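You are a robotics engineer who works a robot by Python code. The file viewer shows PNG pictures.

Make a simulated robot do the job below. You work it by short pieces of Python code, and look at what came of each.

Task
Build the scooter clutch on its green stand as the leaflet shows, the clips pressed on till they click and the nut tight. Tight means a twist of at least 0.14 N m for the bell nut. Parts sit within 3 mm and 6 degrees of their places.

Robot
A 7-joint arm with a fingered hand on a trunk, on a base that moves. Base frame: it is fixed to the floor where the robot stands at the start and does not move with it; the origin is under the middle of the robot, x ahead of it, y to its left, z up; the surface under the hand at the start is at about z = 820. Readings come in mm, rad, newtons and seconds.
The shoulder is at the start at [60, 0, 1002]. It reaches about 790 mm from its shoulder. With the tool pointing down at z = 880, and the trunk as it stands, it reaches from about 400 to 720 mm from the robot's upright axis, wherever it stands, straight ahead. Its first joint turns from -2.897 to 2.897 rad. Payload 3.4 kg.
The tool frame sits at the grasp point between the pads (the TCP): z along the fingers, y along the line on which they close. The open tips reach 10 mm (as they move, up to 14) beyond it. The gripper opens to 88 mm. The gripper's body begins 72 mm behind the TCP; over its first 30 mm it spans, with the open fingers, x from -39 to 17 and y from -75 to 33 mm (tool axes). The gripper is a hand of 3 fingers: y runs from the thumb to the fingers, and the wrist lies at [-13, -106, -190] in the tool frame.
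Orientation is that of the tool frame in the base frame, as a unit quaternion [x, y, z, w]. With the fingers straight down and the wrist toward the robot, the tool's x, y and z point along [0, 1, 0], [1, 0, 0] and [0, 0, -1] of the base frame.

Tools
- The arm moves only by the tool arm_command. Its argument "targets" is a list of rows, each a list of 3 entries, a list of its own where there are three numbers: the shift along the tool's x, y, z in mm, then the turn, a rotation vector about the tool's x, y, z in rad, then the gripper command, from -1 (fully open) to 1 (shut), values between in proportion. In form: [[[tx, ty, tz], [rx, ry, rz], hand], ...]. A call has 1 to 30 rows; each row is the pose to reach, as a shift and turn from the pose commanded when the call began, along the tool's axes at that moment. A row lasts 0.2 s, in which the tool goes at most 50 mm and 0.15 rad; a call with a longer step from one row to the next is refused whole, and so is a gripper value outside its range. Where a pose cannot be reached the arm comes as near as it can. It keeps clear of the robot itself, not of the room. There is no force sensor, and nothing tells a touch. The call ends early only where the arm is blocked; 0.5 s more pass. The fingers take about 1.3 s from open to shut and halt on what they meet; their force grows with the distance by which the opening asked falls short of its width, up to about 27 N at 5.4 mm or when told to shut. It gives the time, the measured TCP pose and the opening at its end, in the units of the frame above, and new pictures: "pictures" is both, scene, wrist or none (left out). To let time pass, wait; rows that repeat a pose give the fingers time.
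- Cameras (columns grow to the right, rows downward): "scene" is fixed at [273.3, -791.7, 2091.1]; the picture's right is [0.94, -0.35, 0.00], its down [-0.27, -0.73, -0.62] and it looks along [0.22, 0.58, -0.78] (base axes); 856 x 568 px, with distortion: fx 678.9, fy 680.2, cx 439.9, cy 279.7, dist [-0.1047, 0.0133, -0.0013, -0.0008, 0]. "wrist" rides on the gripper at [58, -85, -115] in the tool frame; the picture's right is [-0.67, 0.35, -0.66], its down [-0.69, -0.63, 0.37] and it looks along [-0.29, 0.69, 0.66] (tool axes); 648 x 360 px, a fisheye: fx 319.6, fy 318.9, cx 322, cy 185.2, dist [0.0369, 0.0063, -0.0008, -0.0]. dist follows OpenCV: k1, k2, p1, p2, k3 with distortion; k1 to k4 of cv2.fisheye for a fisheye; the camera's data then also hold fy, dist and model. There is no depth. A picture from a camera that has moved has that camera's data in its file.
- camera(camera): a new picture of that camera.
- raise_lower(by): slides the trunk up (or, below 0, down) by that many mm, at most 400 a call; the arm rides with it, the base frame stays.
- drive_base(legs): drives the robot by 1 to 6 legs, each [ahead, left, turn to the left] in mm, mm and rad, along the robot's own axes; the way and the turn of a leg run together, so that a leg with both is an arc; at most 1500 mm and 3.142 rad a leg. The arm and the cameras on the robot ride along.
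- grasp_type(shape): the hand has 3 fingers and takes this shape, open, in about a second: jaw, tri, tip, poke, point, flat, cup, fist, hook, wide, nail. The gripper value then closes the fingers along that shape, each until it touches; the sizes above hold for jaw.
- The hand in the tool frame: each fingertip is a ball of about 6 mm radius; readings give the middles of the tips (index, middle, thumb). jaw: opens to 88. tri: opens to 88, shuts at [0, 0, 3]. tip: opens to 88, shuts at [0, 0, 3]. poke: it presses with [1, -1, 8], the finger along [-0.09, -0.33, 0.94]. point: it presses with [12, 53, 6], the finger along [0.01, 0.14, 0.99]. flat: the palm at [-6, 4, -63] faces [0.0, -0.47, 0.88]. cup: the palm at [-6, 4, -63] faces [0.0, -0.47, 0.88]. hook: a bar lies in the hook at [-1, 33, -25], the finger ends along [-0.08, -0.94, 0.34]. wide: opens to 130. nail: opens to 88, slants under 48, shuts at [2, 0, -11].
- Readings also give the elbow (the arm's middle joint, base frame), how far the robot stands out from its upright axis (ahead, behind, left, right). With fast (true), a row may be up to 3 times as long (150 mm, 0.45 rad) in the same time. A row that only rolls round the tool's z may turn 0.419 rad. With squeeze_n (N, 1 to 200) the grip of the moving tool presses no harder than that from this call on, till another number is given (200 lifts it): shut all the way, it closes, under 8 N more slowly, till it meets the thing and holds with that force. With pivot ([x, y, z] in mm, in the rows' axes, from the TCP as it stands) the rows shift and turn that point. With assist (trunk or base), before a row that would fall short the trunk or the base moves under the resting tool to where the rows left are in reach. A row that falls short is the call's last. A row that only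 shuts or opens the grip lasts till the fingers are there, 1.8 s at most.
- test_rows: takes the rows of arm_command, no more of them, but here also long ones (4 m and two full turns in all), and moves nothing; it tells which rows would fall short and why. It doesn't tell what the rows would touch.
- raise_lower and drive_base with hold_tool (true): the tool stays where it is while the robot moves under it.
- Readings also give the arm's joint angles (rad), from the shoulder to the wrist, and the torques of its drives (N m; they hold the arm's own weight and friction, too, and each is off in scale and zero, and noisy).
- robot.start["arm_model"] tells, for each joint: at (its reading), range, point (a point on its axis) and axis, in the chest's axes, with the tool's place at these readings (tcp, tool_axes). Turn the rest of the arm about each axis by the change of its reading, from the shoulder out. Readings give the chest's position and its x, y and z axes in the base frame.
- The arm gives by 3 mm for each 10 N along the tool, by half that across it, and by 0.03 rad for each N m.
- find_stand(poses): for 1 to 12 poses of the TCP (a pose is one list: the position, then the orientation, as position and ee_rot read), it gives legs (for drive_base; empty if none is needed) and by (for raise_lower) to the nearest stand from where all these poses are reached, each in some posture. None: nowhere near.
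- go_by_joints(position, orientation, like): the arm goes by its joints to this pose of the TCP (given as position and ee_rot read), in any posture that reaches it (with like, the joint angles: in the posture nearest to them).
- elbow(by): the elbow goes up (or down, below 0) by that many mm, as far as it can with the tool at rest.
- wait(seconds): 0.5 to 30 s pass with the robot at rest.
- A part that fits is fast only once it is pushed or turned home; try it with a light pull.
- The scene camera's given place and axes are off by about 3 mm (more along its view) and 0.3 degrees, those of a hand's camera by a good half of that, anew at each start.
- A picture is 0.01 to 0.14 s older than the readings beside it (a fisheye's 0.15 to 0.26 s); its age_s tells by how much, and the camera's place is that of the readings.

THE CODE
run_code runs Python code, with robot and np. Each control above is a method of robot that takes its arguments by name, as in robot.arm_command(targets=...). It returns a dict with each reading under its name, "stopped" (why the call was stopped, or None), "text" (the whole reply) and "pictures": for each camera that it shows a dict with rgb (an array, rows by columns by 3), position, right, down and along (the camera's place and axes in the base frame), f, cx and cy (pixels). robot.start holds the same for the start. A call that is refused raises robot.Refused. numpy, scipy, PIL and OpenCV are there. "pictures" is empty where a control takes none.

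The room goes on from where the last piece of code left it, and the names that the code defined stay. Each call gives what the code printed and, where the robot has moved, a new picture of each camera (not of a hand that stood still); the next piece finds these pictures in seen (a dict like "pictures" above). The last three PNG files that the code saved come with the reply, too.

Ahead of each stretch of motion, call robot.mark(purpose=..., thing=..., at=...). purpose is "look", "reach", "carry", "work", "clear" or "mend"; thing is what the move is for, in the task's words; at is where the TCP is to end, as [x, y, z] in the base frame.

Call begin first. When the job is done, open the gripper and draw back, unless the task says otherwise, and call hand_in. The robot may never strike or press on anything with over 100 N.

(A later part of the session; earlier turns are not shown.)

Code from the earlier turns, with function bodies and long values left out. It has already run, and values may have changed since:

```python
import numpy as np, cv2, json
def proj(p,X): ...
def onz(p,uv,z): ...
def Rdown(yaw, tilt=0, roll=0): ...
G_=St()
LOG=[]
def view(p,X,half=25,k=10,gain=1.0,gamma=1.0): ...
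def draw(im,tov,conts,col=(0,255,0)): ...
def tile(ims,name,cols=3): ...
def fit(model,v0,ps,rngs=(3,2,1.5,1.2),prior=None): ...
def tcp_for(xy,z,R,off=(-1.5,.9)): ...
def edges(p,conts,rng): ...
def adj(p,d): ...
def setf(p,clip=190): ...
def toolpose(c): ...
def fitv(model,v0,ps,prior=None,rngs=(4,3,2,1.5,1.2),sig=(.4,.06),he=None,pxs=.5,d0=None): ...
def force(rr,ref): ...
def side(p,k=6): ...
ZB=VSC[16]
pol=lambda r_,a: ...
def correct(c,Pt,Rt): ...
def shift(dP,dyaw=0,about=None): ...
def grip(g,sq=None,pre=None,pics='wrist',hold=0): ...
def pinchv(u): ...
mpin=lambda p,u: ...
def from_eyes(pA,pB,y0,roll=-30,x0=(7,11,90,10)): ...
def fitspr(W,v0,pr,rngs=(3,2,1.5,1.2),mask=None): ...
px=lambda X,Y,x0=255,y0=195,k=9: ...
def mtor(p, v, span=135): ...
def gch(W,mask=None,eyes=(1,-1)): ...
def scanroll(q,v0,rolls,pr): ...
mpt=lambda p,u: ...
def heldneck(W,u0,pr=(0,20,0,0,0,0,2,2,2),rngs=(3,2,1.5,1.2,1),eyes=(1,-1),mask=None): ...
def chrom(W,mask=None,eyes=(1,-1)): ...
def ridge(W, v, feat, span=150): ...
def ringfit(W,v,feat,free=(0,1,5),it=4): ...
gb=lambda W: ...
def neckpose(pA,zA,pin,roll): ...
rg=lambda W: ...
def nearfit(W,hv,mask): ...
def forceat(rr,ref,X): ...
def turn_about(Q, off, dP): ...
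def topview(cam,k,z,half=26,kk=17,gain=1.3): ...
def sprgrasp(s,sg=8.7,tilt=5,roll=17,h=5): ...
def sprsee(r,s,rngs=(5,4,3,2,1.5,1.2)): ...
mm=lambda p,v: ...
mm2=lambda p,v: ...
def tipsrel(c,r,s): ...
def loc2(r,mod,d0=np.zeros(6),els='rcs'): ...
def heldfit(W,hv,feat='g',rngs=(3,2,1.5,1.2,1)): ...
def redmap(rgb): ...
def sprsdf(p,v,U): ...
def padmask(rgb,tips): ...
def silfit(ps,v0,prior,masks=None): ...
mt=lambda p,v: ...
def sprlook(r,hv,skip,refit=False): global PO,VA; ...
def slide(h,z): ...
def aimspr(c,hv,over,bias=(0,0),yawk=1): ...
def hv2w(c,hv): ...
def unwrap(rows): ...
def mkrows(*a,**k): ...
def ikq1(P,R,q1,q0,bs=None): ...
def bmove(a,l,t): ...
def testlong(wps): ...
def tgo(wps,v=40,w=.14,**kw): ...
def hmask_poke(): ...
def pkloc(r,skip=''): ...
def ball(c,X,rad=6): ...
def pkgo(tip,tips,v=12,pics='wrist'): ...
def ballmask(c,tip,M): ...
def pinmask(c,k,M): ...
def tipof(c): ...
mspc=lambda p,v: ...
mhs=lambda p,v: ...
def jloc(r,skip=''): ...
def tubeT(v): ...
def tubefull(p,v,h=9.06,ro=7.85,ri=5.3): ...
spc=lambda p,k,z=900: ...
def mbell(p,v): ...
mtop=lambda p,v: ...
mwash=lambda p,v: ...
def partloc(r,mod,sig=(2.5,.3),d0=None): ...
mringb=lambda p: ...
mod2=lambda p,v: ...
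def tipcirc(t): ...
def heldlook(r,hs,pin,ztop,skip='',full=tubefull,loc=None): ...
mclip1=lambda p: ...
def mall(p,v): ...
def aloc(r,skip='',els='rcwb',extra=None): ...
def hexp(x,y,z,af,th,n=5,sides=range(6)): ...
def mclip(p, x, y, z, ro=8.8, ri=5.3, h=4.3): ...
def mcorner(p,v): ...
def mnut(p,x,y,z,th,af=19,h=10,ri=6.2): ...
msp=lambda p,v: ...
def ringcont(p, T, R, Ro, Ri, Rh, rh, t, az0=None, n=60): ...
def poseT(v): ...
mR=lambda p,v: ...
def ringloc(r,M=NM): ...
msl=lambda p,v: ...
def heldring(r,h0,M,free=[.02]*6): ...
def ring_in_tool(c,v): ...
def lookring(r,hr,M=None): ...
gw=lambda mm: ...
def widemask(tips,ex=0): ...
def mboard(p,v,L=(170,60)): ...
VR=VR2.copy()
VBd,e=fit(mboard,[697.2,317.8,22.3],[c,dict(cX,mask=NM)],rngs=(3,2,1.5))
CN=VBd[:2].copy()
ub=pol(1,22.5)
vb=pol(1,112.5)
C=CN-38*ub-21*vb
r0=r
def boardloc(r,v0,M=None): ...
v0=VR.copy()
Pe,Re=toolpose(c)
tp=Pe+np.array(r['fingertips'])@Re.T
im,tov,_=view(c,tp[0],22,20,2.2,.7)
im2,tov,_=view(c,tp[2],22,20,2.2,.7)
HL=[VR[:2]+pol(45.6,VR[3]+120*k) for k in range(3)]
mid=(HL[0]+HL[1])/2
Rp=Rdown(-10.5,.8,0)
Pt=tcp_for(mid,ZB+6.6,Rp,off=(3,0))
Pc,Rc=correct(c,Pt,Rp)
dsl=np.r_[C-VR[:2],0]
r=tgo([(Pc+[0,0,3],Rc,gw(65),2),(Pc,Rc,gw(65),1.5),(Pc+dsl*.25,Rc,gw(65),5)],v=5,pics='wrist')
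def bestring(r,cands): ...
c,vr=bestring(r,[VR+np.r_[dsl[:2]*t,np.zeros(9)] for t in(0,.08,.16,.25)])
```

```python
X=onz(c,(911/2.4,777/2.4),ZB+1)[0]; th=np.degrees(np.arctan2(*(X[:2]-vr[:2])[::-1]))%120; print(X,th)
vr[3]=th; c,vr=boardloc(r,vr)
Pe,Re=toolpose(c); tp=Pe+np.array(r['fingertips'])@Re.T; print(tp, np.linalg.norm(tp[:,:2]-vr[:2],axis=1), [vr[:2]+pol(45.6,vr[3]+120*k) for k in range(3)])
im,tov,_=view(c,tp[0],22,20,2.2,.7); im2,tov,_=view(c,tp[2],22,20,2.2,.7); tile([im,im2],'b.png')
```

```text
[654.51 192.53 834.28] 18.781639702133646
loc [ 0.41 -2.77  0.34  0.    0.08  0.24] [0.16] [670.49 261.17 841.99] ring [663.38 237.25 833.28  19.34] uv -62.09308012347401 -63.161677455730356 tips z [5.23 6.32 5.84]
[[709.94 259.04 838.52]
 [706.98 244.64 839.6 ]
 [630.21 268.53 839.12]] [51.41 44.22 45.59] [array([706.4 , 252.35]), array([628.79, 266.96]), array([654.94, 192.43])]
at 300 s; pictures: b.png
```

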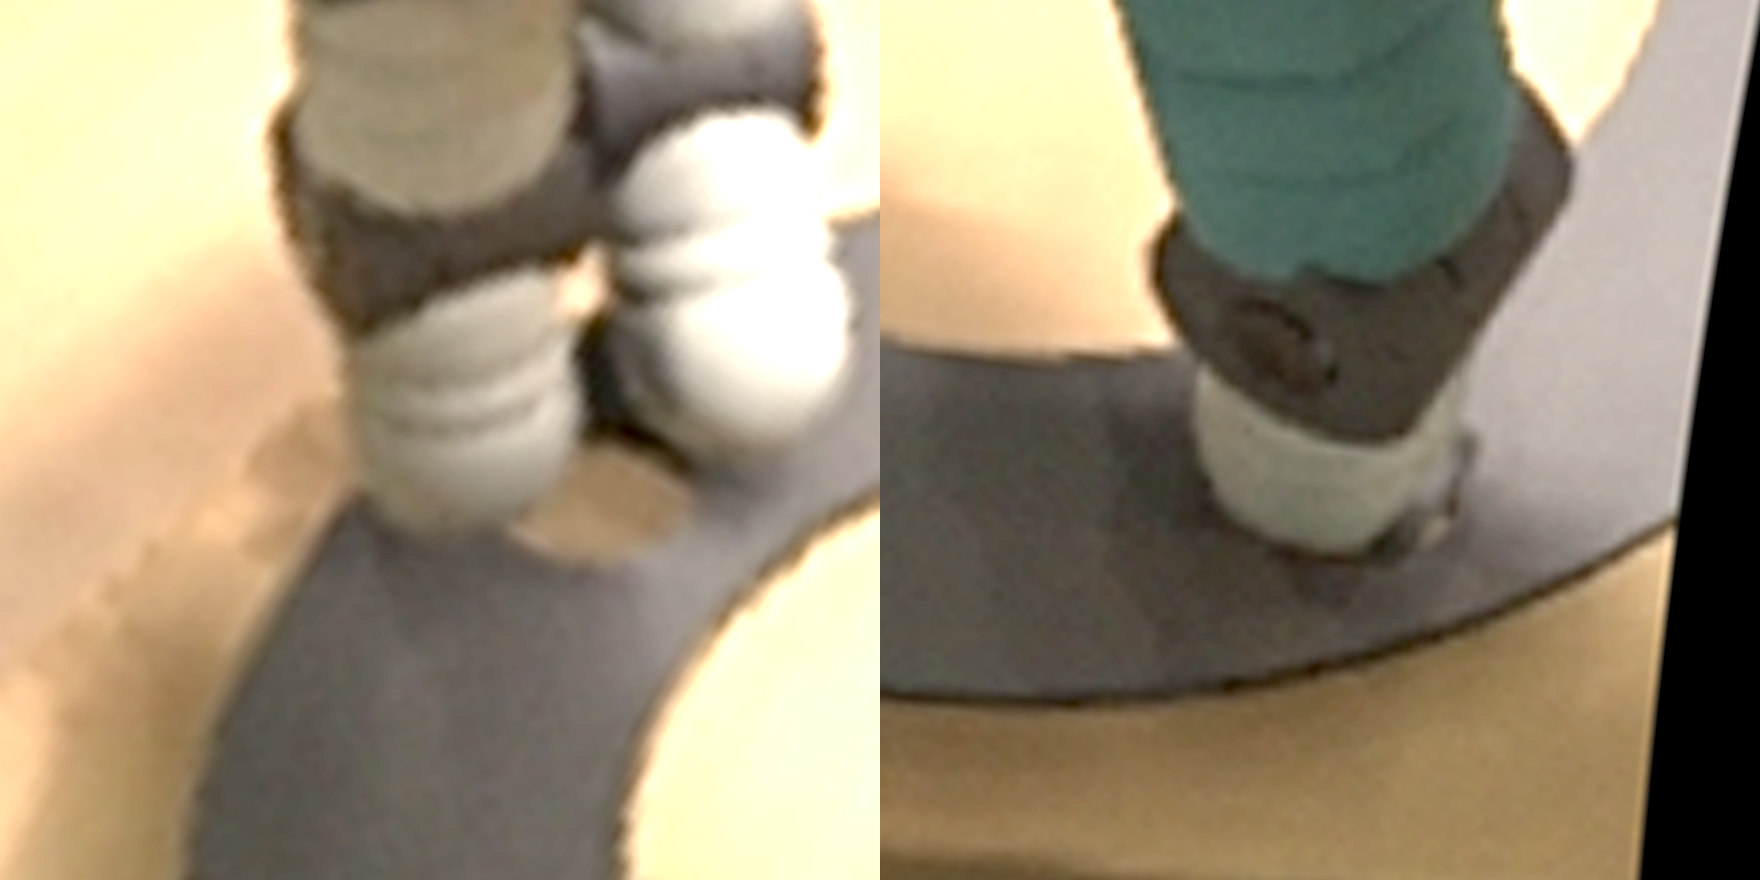

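```python
Pe,Re=toolpose(c)
Pn,Rn=shift([-1.0,28,.2],10)
r=tgo([(Pn,Rn,G_.g)],v=6,w=.04,pics='wrist')
print(force(r,r0))
def cands(v,dxy,ths): return [np.r_[v[:2]+np.array(dxy)*t,ZB,v[3]+a,v[4:]] for t in(.6,.8,1.) for a in ths]
c,vr=bestring(r,cands(vr,[3,27],(-8,-2,4,10)))
Pe,Re=toolpose(c); tp=Pe+np.array(r['fingertips'])@Re.T; print(tp, np.linalg.norm(tp[:,:2]-vr[:2],axis=1), [vr[:2]+pol(45.6,vr[3]+120*k) for k in range(3)])
```

```text
t 302.0 aim [667.45 291.78 840.58] est-aim [-0.77 -0.87  1.72] rerr [ 0.06  0.17 -0.12] gap 65.4 None
   tips [[5.0, 39.1, 4.3], [-10.4, 36.8, 3.7], [-0.8, -36.8, 2.5]] q [-0.841, 1.203, -0.845, 0.836, 0.29, 0.862, 0.888] tau [-1.16, -12.95, -2.45, -2.36, 0.31, -0.13, -0.03]
[ 0.9  -1.82  5.62]
loc [ 0.13 -1.99 -0.76 -0.06  0.01 -0.05] [0.25] [667.94 288.52 841.6 ] ring [663.65 258.88 833.29  21.97] uv -53.55898560105772 -43.27740453238102 tips z [4.53 5.09 5.34]
[[707.16 292.98 837.82]
 [704.64 277.61 838.37]
 [631.17 288.24 838.62]] [55.27 45.06 43.78] [array([705.94, 275.94]), array([627.73, 286.98]), array([657.28, 213.73])]
at 302 s; pictures: scene, wrist, b.png
```

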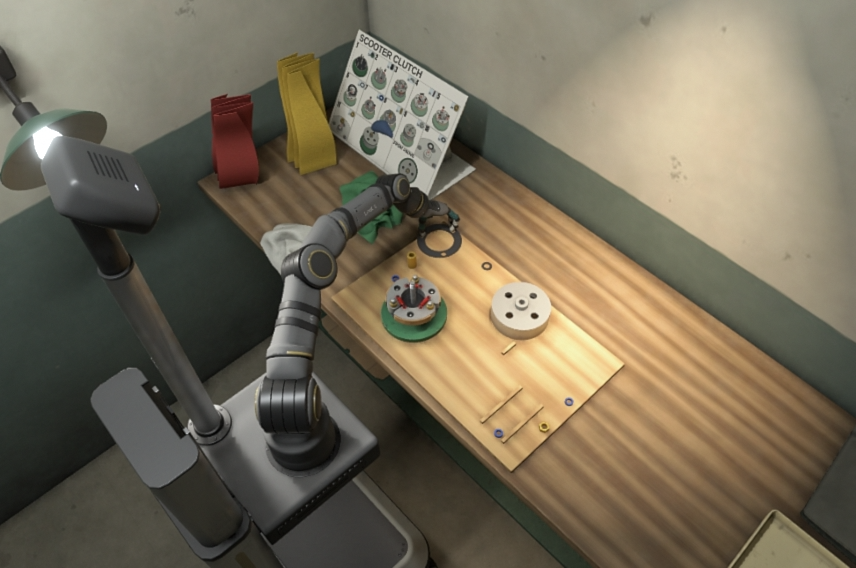

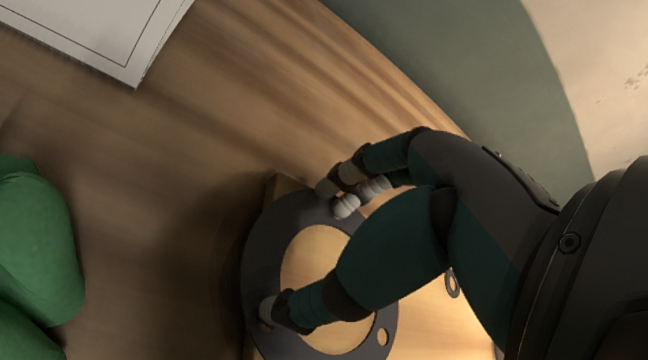

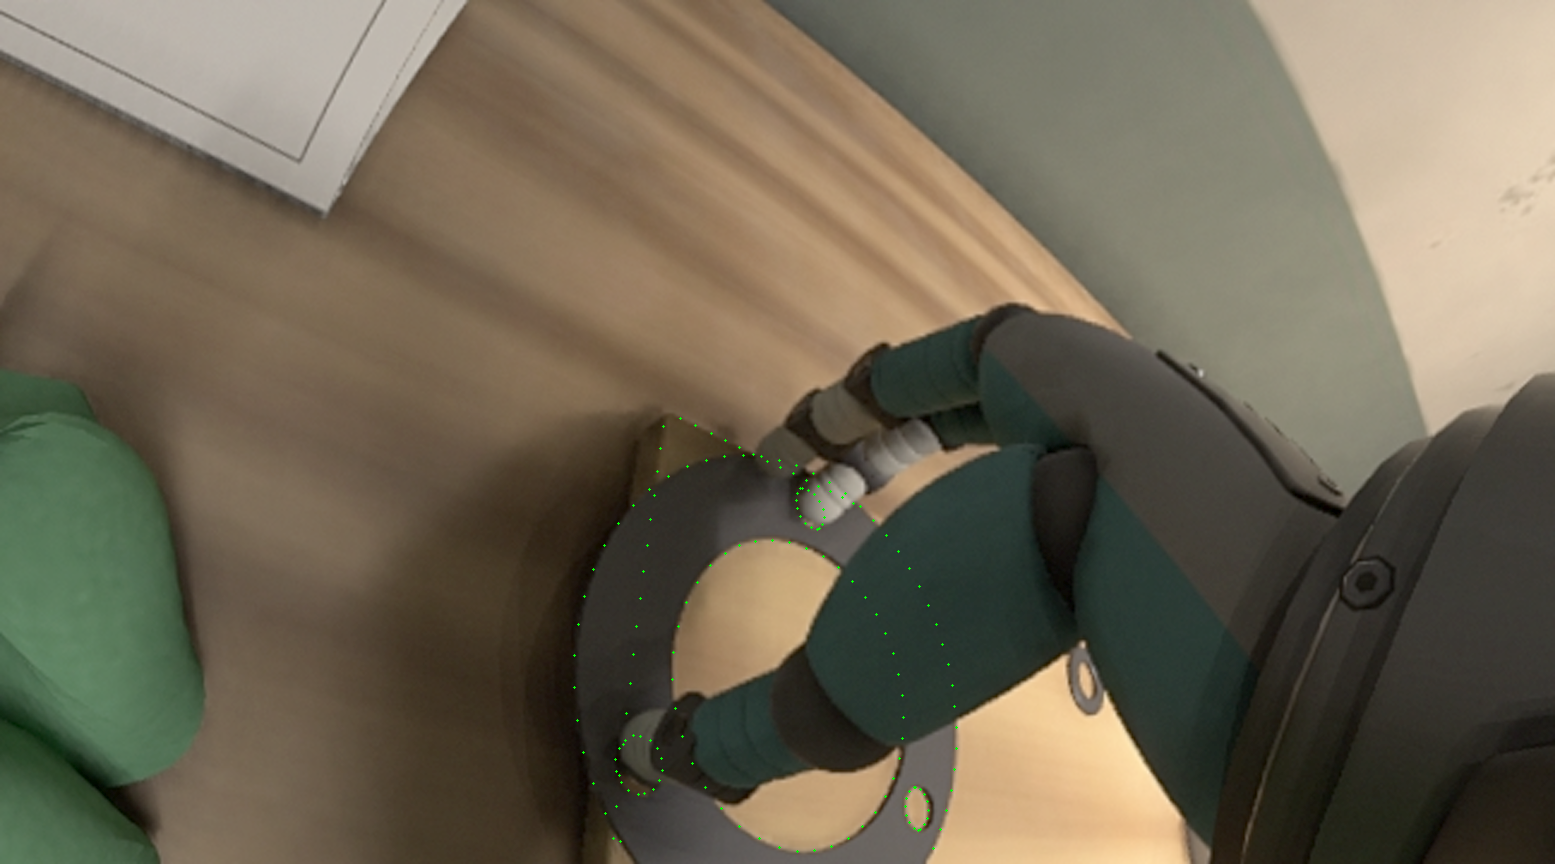

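```python
Pn,Rn=shift([.8,26.3,-.3],8)
r=tgo([(Pn,Rn,G_.g)],v=6,w=.04,pics='both')
print(force(r,r0))
c,vr=bestring(r,cands(vr,[5,26],(0,4,8,12)))
Pe,Re=toolpose(c); tp=Pe+np.array(r['fingertips'])@Re.T; print(tp, np.linalg.norm(tp[:,:2]-vr[:2],axis=1), [vr[:2]+pol(45.6,vr[3]+120*k) for k in range(3)])
```

```text
t 304.2 aim [667.94 317.74 840.97] est-aim [1.59 0.48 1.14] rerr [ 0.15 -0.21  0.12] gap 61.8 None
   tips [[5.8, 37.5, 2.9], [-9.5, 37.2, 2.7], [-0.7, -38.1, 2.9]] q [-0.773, 1.25, -0.784, 0.688, 0.298, 0.855, 0.777] tau [-1.49, -13.17, -1.72, -2.99, 0.39, -0.05, -0.05]
[ 2.21 -2.    4.71]
loc [ 2.62 -1.76 -0.97  0.1  -0.06 -0.01] [0.21] [673.46 316.45 841.16] ring [673.31 285.6  833.29  30.28] uv -34.41315812345692 -22.285692941943257 tips z [5.78 5.92 4.18]
[[709.93 327.12 839.06]
 [711.63 311.91 839.2 ]
 [635.85 310.8  837.46]] [55.36 46.48 45.14] [array([712.69, 308.59]), array([633.71, 308.21]), array([673.53, 240.  ])]
at 304 s; pictures: scene, wrist, b.png
```

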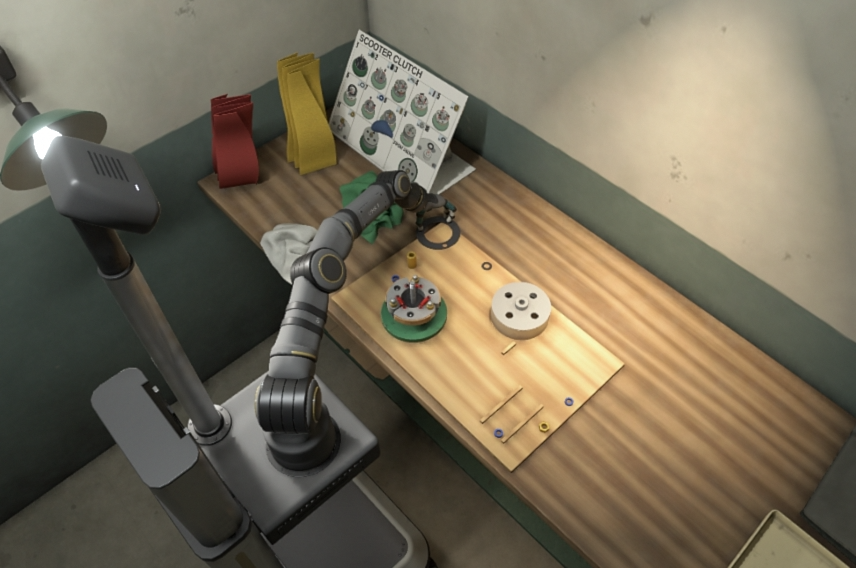

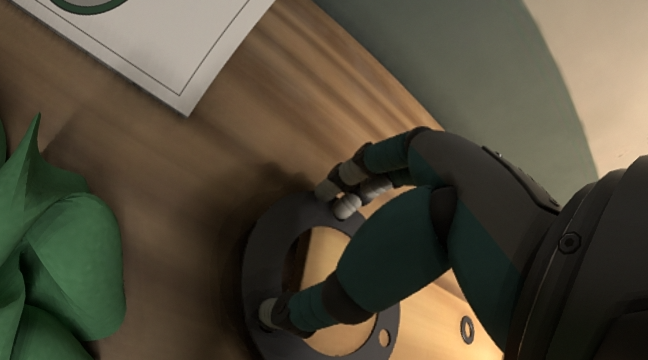

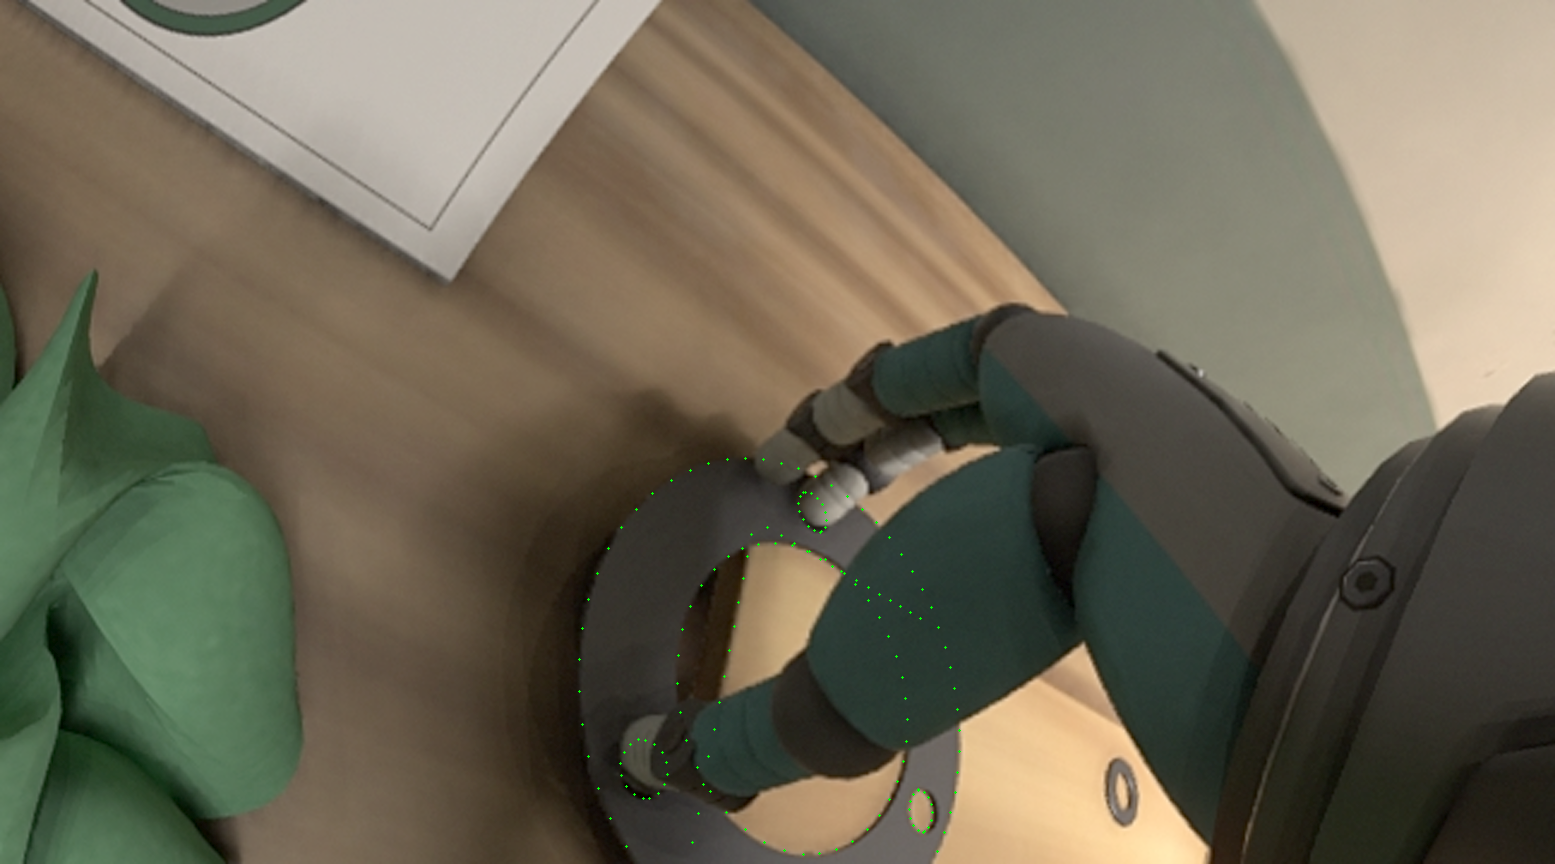

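```python
Pe,Re=toolpose(c); Rn=Rdown(-9); ctr=np.array([670.8,286.])
Pn=tcp_for(ctr,ZB+5,Rn,off=(-1.2,0))
robot.mark(purpose='reach',thing='side-plate ring',at=(Pn-[0,0,10]).round(1).tolist())
r=tgo([(G_.P+[0,0,4],G_.R,G_.g,2),(G_.P+[0,0,13],G_.R,G_.g,5),(Pn+[0,0,12],Rn,gw(110),7),(Pn,Rn,gw(122),5)],v=7,w=.07,pics='both')
c,vr=bestring(r,[np.r_[ctr+o_,ZB,30.3,VR[4:]] for o_ in([0,0],[3,0],[-3,0])])
Pe,Re=toolpose(c); tp=Pe+np.array(r['fingertips'])@Re.T; print(tp, np.linalg.norm(tp[:,:2]-vr[:2],axis=1),(tp[:,:2]-CN)@ub,(tp[:,:2]-CN)@vb)
```

```text
t 307.5 aim [670.99 287.19 838.28] est-aim [-1.08  1.43 -2.25] rerr [0.01 0.16 0.08] gap 121.7 None
   tips [[5.5, 65.8, -9.2], [-9.3, 67.4, -8.7], [0.5, -67.1, -9.6]] q [-0.78, 1.285, -0.857, 0.663, 0.274, 1.021, 1.049] tau [-0.6, -17.35, -4.69, -3.32, -0.27, -0.29, -0.07]
loc [ 2.79 -1.83 -1.13 -0.07 -0.01 -0.04] [0.27] [673.87 286.4  835.01] ring [672.33 286.84 833.29  30.4 ] uv -34.84153527154343 -20.775615771316478 tips z [10.7  10.21 11.55]
[[739.75 281.48 843.98]
 [739.   266.61 843.49]
 [607.72 297.45 844.83]] [67.63 69.67 65.48] [ 25.4   19.01 -90.48] [-51.52 -64.97  13.75]
at 308 s; pictures: scene, wrist, b.png
```

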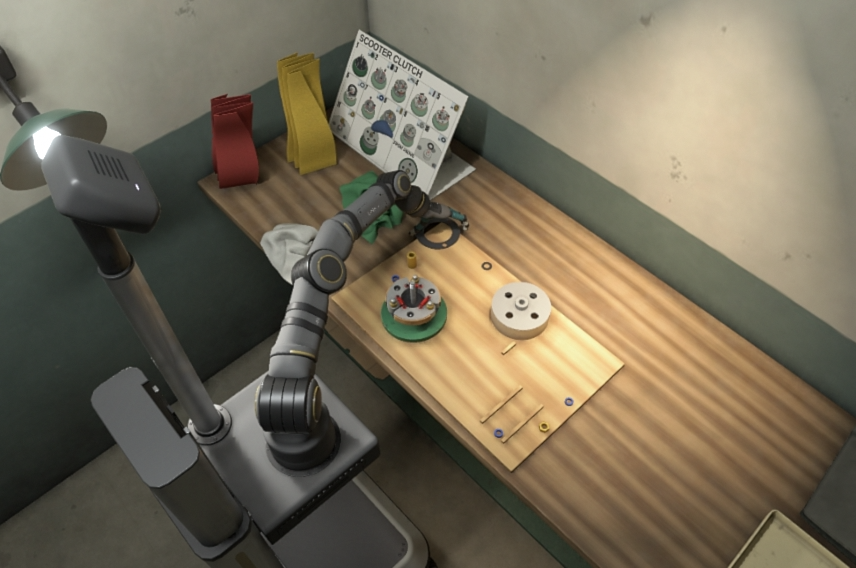

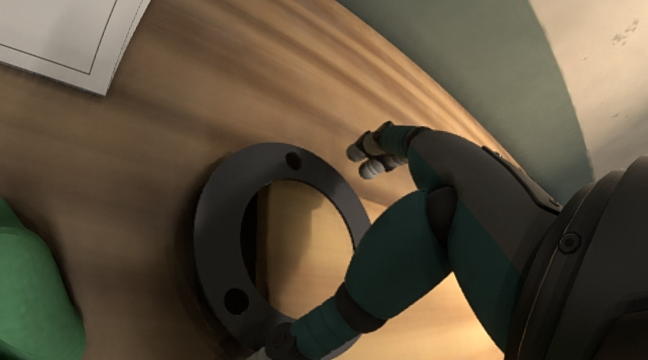

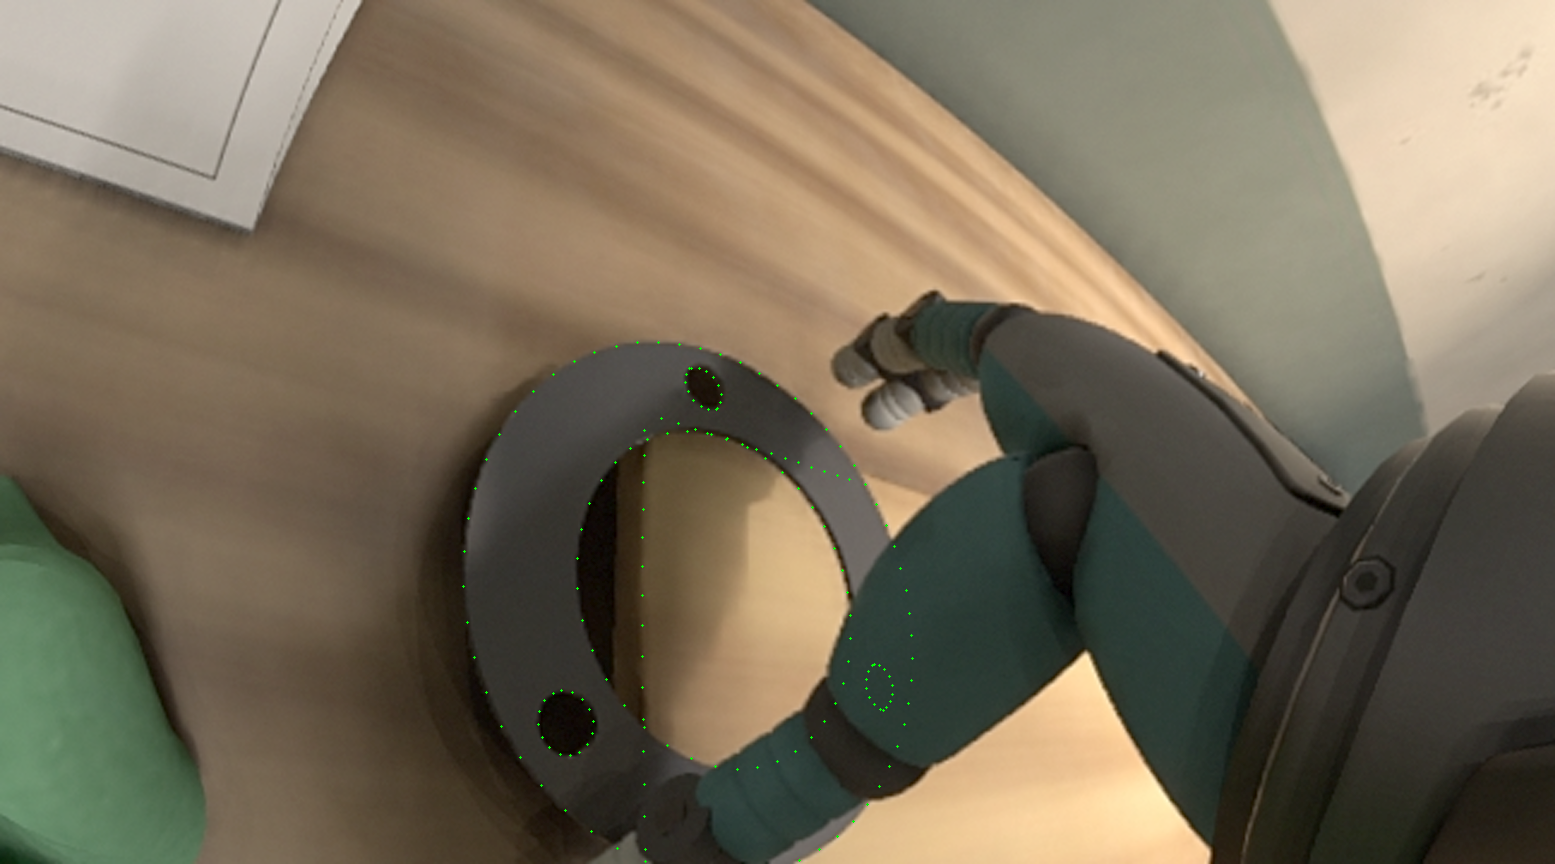

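```python
VR=vr.copy()
for yy in(520,600,650):
    a=onz(c,(643/2.4-.3,yy/2.4),ZB)[0]; best=min((abs((onz(c,(615/2.4-.3,yy/2.4),ZB-t)[0][:2]-a[:2])@vb),t) for t in np.arange(2,14,.2)); print(best)
Rn=Rdown(-9); Pt=tcp_for(VR[:2],828.9,Rn,off=(-1.2,0)); Pc,Rc=correct(c,Pt,Rn); r0=r
r=tgo([(Pc+[0,0,3],Rc,gw(120),2.5),(Pc,Rc,gw(116),2)],v=3,pics='wrist')
c,vr=boardloc(r,VR); Pe,Re=toolpose(c); print(Pe-Pt,force(r,r0))
```

```text
(np.float64(0.016927340968501715), np.float64(10.800000000000008))
(np.float64(0.014497498184240178), np.float64(10.400000000000007))
(np.float64(0.030848768949807797), np.float64(10.200000000000006))
t 309.6 aim [669.2  289.38 831.28] est-aim [-0.85  0.23 -1.84] rerr [-0.01  0.29 -0.  ] gap 118.6 None
   tips [[5.0, 63.8, -7.4], [-9.0, 63.9, -4.9], [0.1, -65.1, -7.4]] q [-0.782, 1.299, -0.855, 0.656, 0.272, 1.016, 1.059] tau [-0.36, -16.81, -4.92, -3.45, -0.27, -0.23, 0.02]
loc [ 2.02 -1.68 -0.74 -0.06 -0.11 -0.  ] [0.27] [671.78 287.61 828.91] ring [671.46 286.59 833.29  30.67] uv -35.742603587113734 -20.664390939050044 tips z [2.89 0.41 3.15]
[-0.74 -0.41  0.01] [-0.31  0.04  0.33]
at 310 s; pictures: scene, wrist, b.png
```

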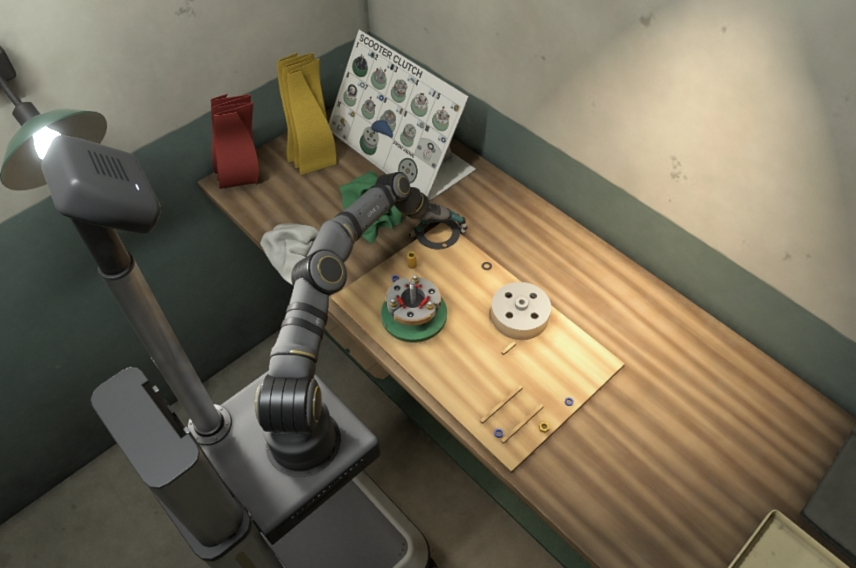

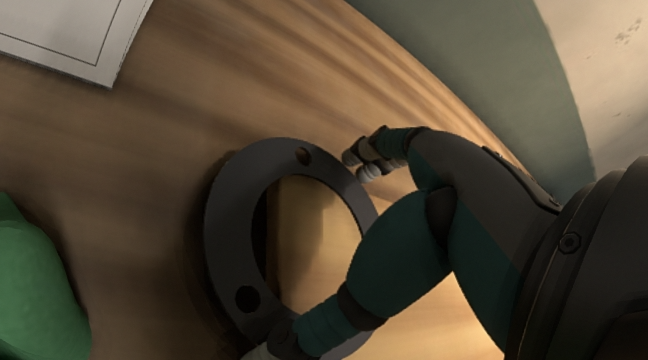

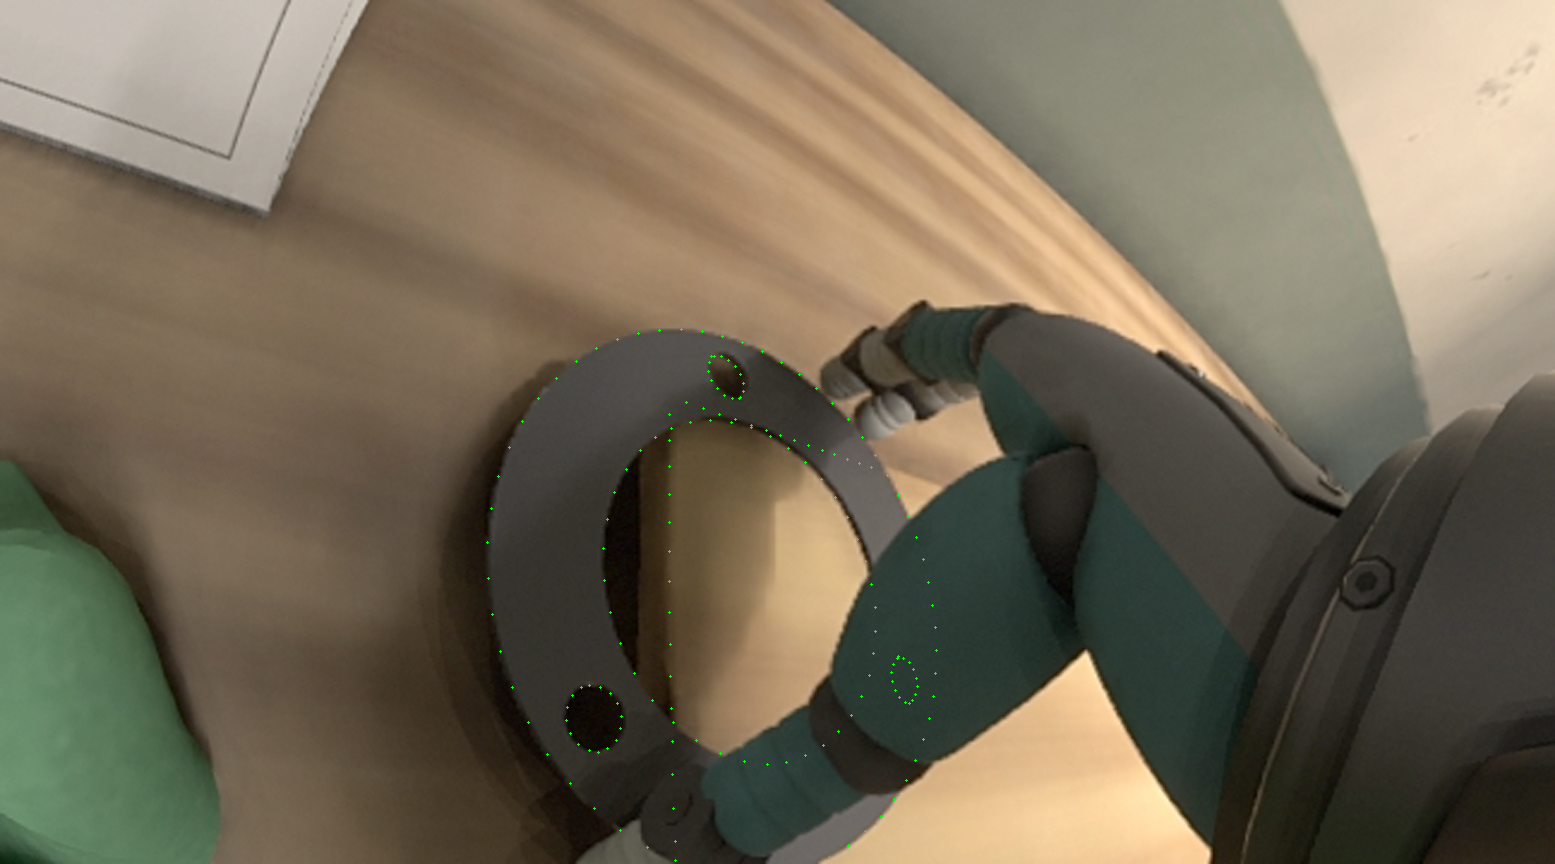

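```python
r=grip(1,sq=9,pre=[0,0,-2.0],hold=1,pics='wrist')
WM=widemask(r['fingertips'],2)
h0=ring_in_tool(c,vr); h0[2]+=2
q,hr,e=heldring(r,h0,WM); print(h0,hr[:6],force(r,r0))
im,tov,_=view(q,(0,0,5),66,7,2,.7); im2,tov2,_=view(q,(58,-2,5),22,20,2,.7); tile([draw(im,tov,mR(q,hr)),im2],'b.png')
```

```text
t 310.9 gap 107.0 tips [[5.7, 59.4, -2.8], [-8.6, 58.8, -0.5], [0.0, -60.5, -3.9]] None
[-0.17 -1.06  6.38 39.71  0.08 -0.12] [-1.11 -1.23  5.4  39.48  0.21  0.07] [0.71 0.82 2.98]
at 311 s; pictures: scene, wrist, b.png
```

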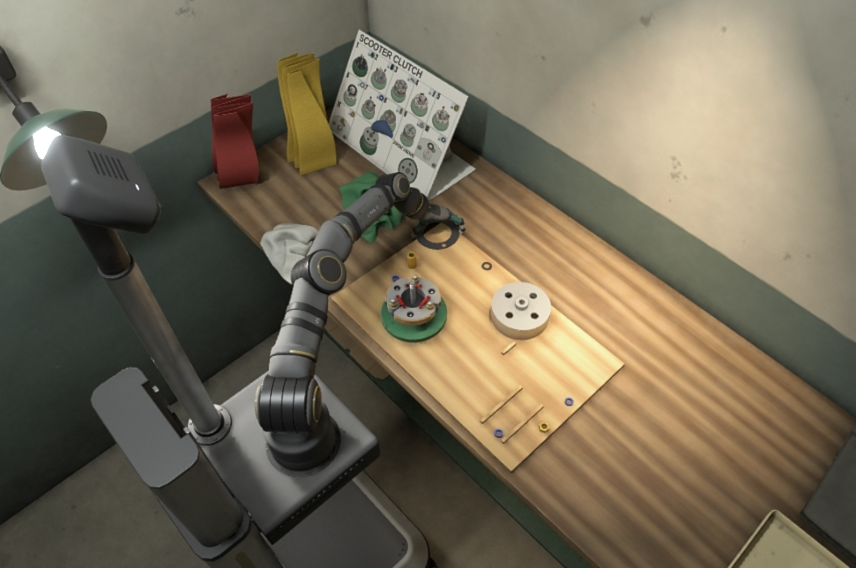

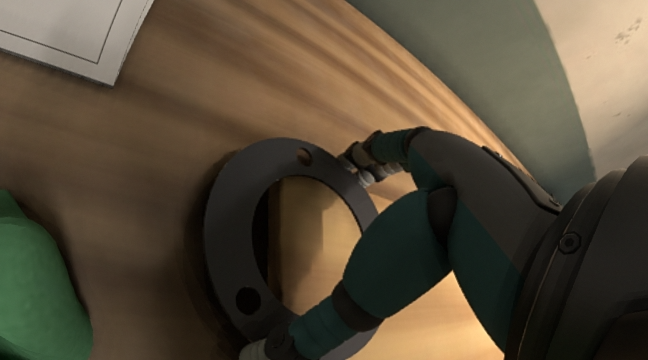

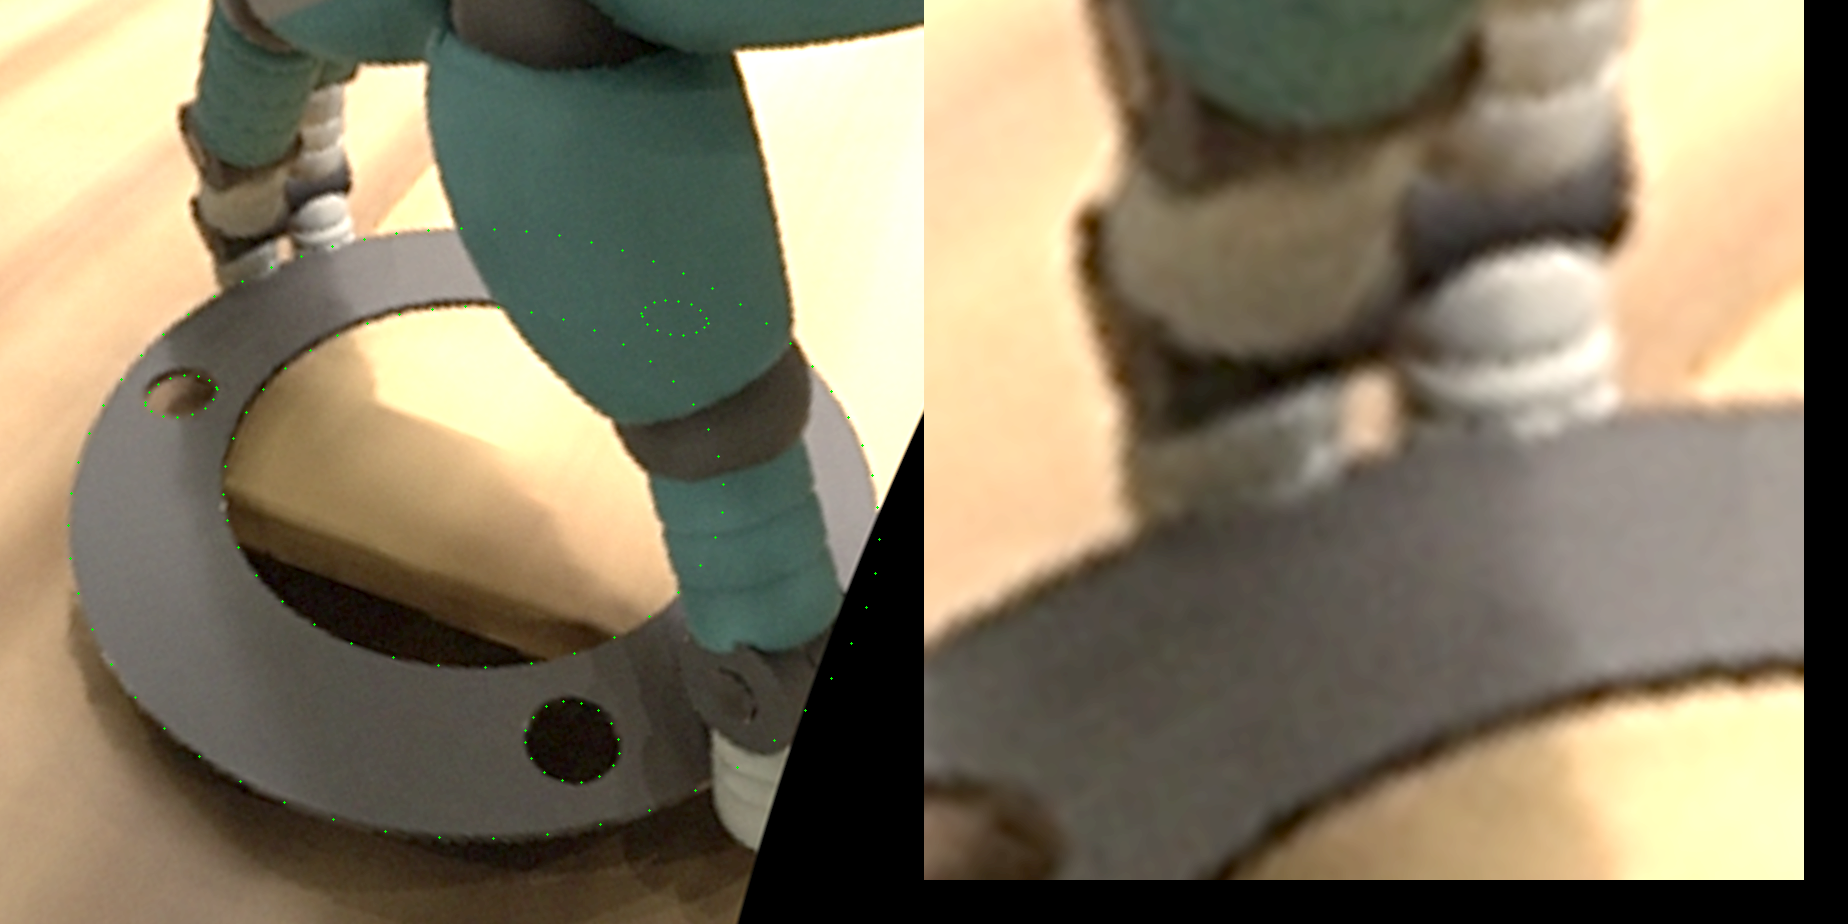

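```python
robot.mark(purpose='carry',thing='side-plate ring',at=[531,70,907])
r=tgo([(G_.P+[0,0,8],G_.R,1,4),(G_.P+[-3,-5,26],G_.R,1,8)],v=8,pics='wrist')
WM=widemask(r['fingertips'],2); q,hr=lookring(r,hr,WM)
im,tov,_=view(q,(0,0,5),66,7,2,.7); im2,tov2,_=view(q,(58,-2,5),22,20,2,.7); tile([draw(im,tov,mR(q,hr)),im2],'b.png')
```

```text
t 313.1 aim [665.86 284.47 854.54] est-aim [-0.71 -1.01 -1.6 ] rerr [-0.    0.18 -0.  ] gap 70.8 None
   tips [[4.3, 35.4, 3.4], [-9.3, 38.8, 2.8], [1.2, -42.6, 3.5]] q [-0.813, 1.222, -0.86, 0.738, 0.262, 1.016, 1.028] tau [-0.34, -16.2, -5.12, -3.78, -0.24, -0.23, 0.0]
ring [  7.48  -2.98 -15.54  43.37   3.42   0.19] 13.358600933127748 far/near [[62.9, -3.0, -15.7], [-47.9, -3.0, -15.4]]
at 313 s; pictures: scene, wrist, b.png
```

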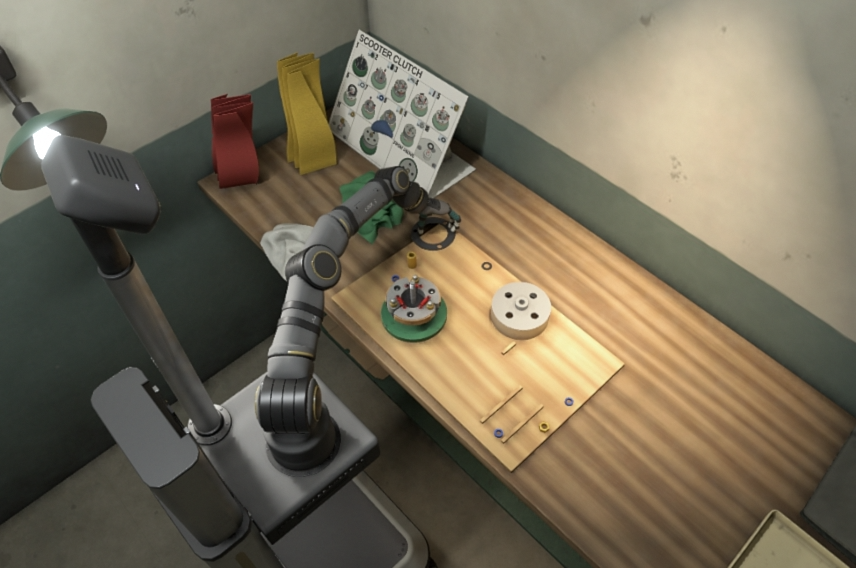

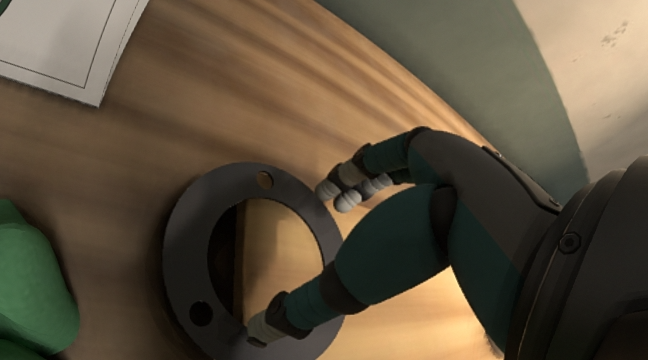

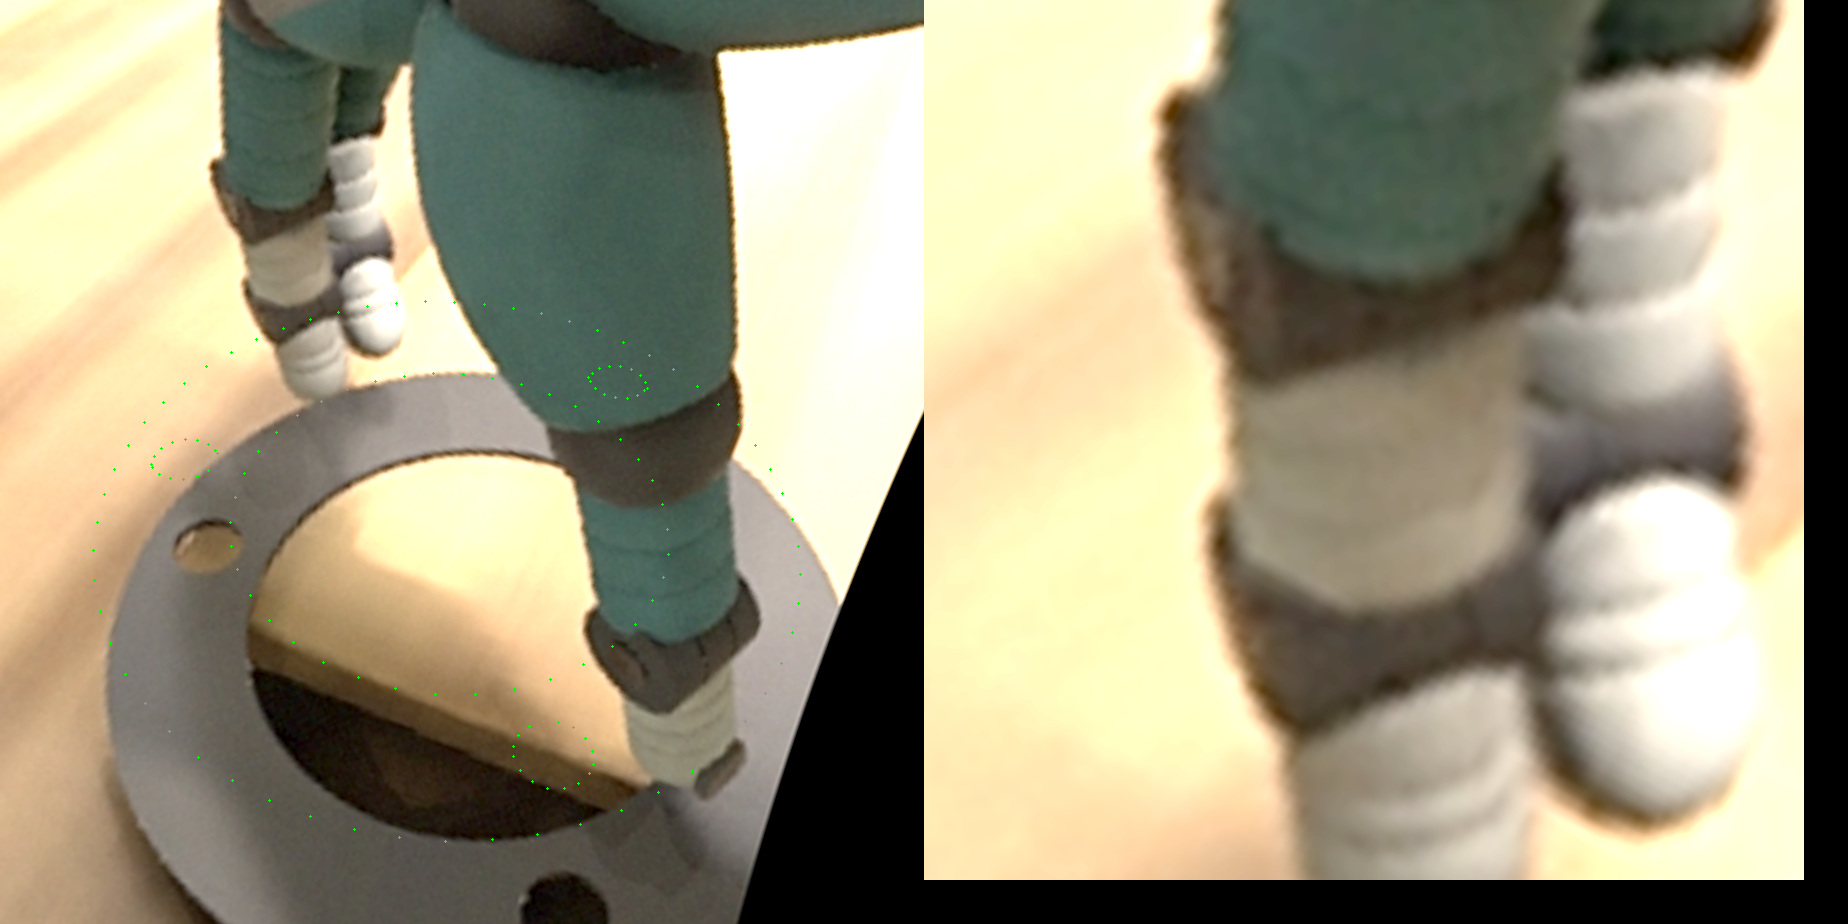

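```python
for l in LOG:
    if l.get('finger_gap') is not None and (l['clock']<212): print('%.1f'%l['clock'],l['shape'],l['finger_gap'],end=' | ')
Lw=[l for l in LOG if abs(l['clock']-310.9)<.1][0]; Ln=[l for l in LOG if abs(l['clock']-288.3)<.1][0]; Lj=[l for l in LOG if abs(l['clock']-275.5)<.1][0]
ims=[]
for l in (Lw,Ln,Lj):
    im=side(l['pictures']['wrist'],4)
    for t in l['fingertips']: cv2.circle(im,(int((t[1]+80)*4),int((t[2]+110)*4)),22,(0,255,0),1)
    ims.append(im)
tile(ims,'b.png')
```

```text
4.5 jaw 87.9 | 6.5 jaw 87.9 | 9.3 jaw 43.1 | 10.9 jaw 32.5 | 11.8 jaw 30.0 | 13.4 jaw 6.1 | 15.4 jaw 4.8 | 16.3 jaw 6.0 | 17.7 jaw 6.4 | 19.3 jaw 6.4 | 20.6 jaw 6.5 | 21.2 jaw 6.8 | 22.5 jaw 26.5 | 24.5 jaw 35.2 | 27.6 jaw 33.1 | 29.0 jaw 26.7 | 30.4 jaw 8.4 | 33.7 jaw 7.5 | 34.7 jaw 7.5 | 35.9 jaw 7.5 | 37.5 jaw 7.4 | 38.2 jaw 7.4 | 39.8 jaw 23.6 | 44.4 jaw 31.4 | 45.5 jaw 25.9 | 47.1 jaw 6.9 | 48.4 jaw 21.8 | 49.4 jaw 21.6 | 50.8 jaw 6.2 | 55.0 jaw 5.5 | 56.5 jaw 4.6 | 57.5 jaw 5.7 | 58.9 jaw 5.2 | 60.4 jaw 24.5 | 62.6 jaw 47.6 | 63.8 jaw 43.9 | 65.2 jaw 27.4 | 68.2 jaw 26.1 | 70.3 jaw 23.9 | 70.9 jaw 23.9 | 72.1 jaw 24.2 | 73.5 jaw 24.1 | 74.6 jaw 23.7 | 75.8 jaw 24.0 | 76.6 jaw 32.3 | 81.0 jaw 49.9 | 82.1 jaw 43.2 | 83.6 jaw 23.8 | 88.1 jaw 22.0 | 89.2 jaw 22.0 | 90.6 jaw 21.9 | 91.8 jaw 21.5 | 93.0 jaw 21.5 | 94.2 jaw 21.7 | 95.0 jaw 22.2 | 95.7 jaw 31.1 | 99.4 jaw 49.3 | 100.6 jaw 42.5 | 102.0 jaw 24.8 | 105.7 jaw 23.5 | 106.5 jaw 23.5 | 107.7 jaw 23.7 | 109.2 jaw 23.7 | 110.4 jaw 23.7 | 111.8 jaw 23.7 | 113.2 jaw 39.8 | 116.4 jaw 51.6 | 118.1 jaw 49.3 | 118.8 jaw 49.5 | 119.8 jaw 39.1 | 121.4 jaw 9.4 | 122.6 jaw 52.4 | 125.2 nail 48.8 | 126.7 nail 48.8 | 127.4 nail 48.4 | 129.0 nail 34.5 | 130.2 nail 32.6 | 132.1 nail 31.7 | 134.8 nail 31.6 | 136.5 nail 28.6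 | 139.8 nail 0.0 | 143.3 nail 19.3 | 144.6 nail 15.1 | 146.4 nail 14.7 | 147.8 nail 9.3 | 149.5 nail 4.3 | 152.3 nail 1.8 | 153.8 nail 1.8 | 155.6 nail 17.1 | 157.3 nail 17.1 | 158.5 nail 17.7 | 159.5 nail 5.1 | 161.1 nail 4.9 | 163.9 nail 4.5 | 165.3 nail 5.0 | 167.0 nail 5.3 | 167.8 nail 5.3 | 169.1 nail 4.5 | 170.6 nail 14.8 | 172.6 nail 14.9 | 174.9 nail 17.6 | 176.8 nail 18.2 | 178.4 nail 6.5 | 179.6 nail 5.5 | 183.9 nail 2.5 | 185.2 nail 2.1 | 186.5 nail 2.5 | 187.7 nail 2.7 | 189.2 nail 13.1 | 191.2 nail 17.6 | 197.0 nail 17.7 | 198.5 nail 17.7 | 200.0 nail 5.8 | 201.2 nail 4.8 | 204.2 nail 4.0 | 204.2 nail 4.0 | 207.6 nail 2.7 | 209.2 nail 2.7 | 210.3 nail 3.2 | 211.7 nail 2.9 |
at 313 s; pictures: b.png
```

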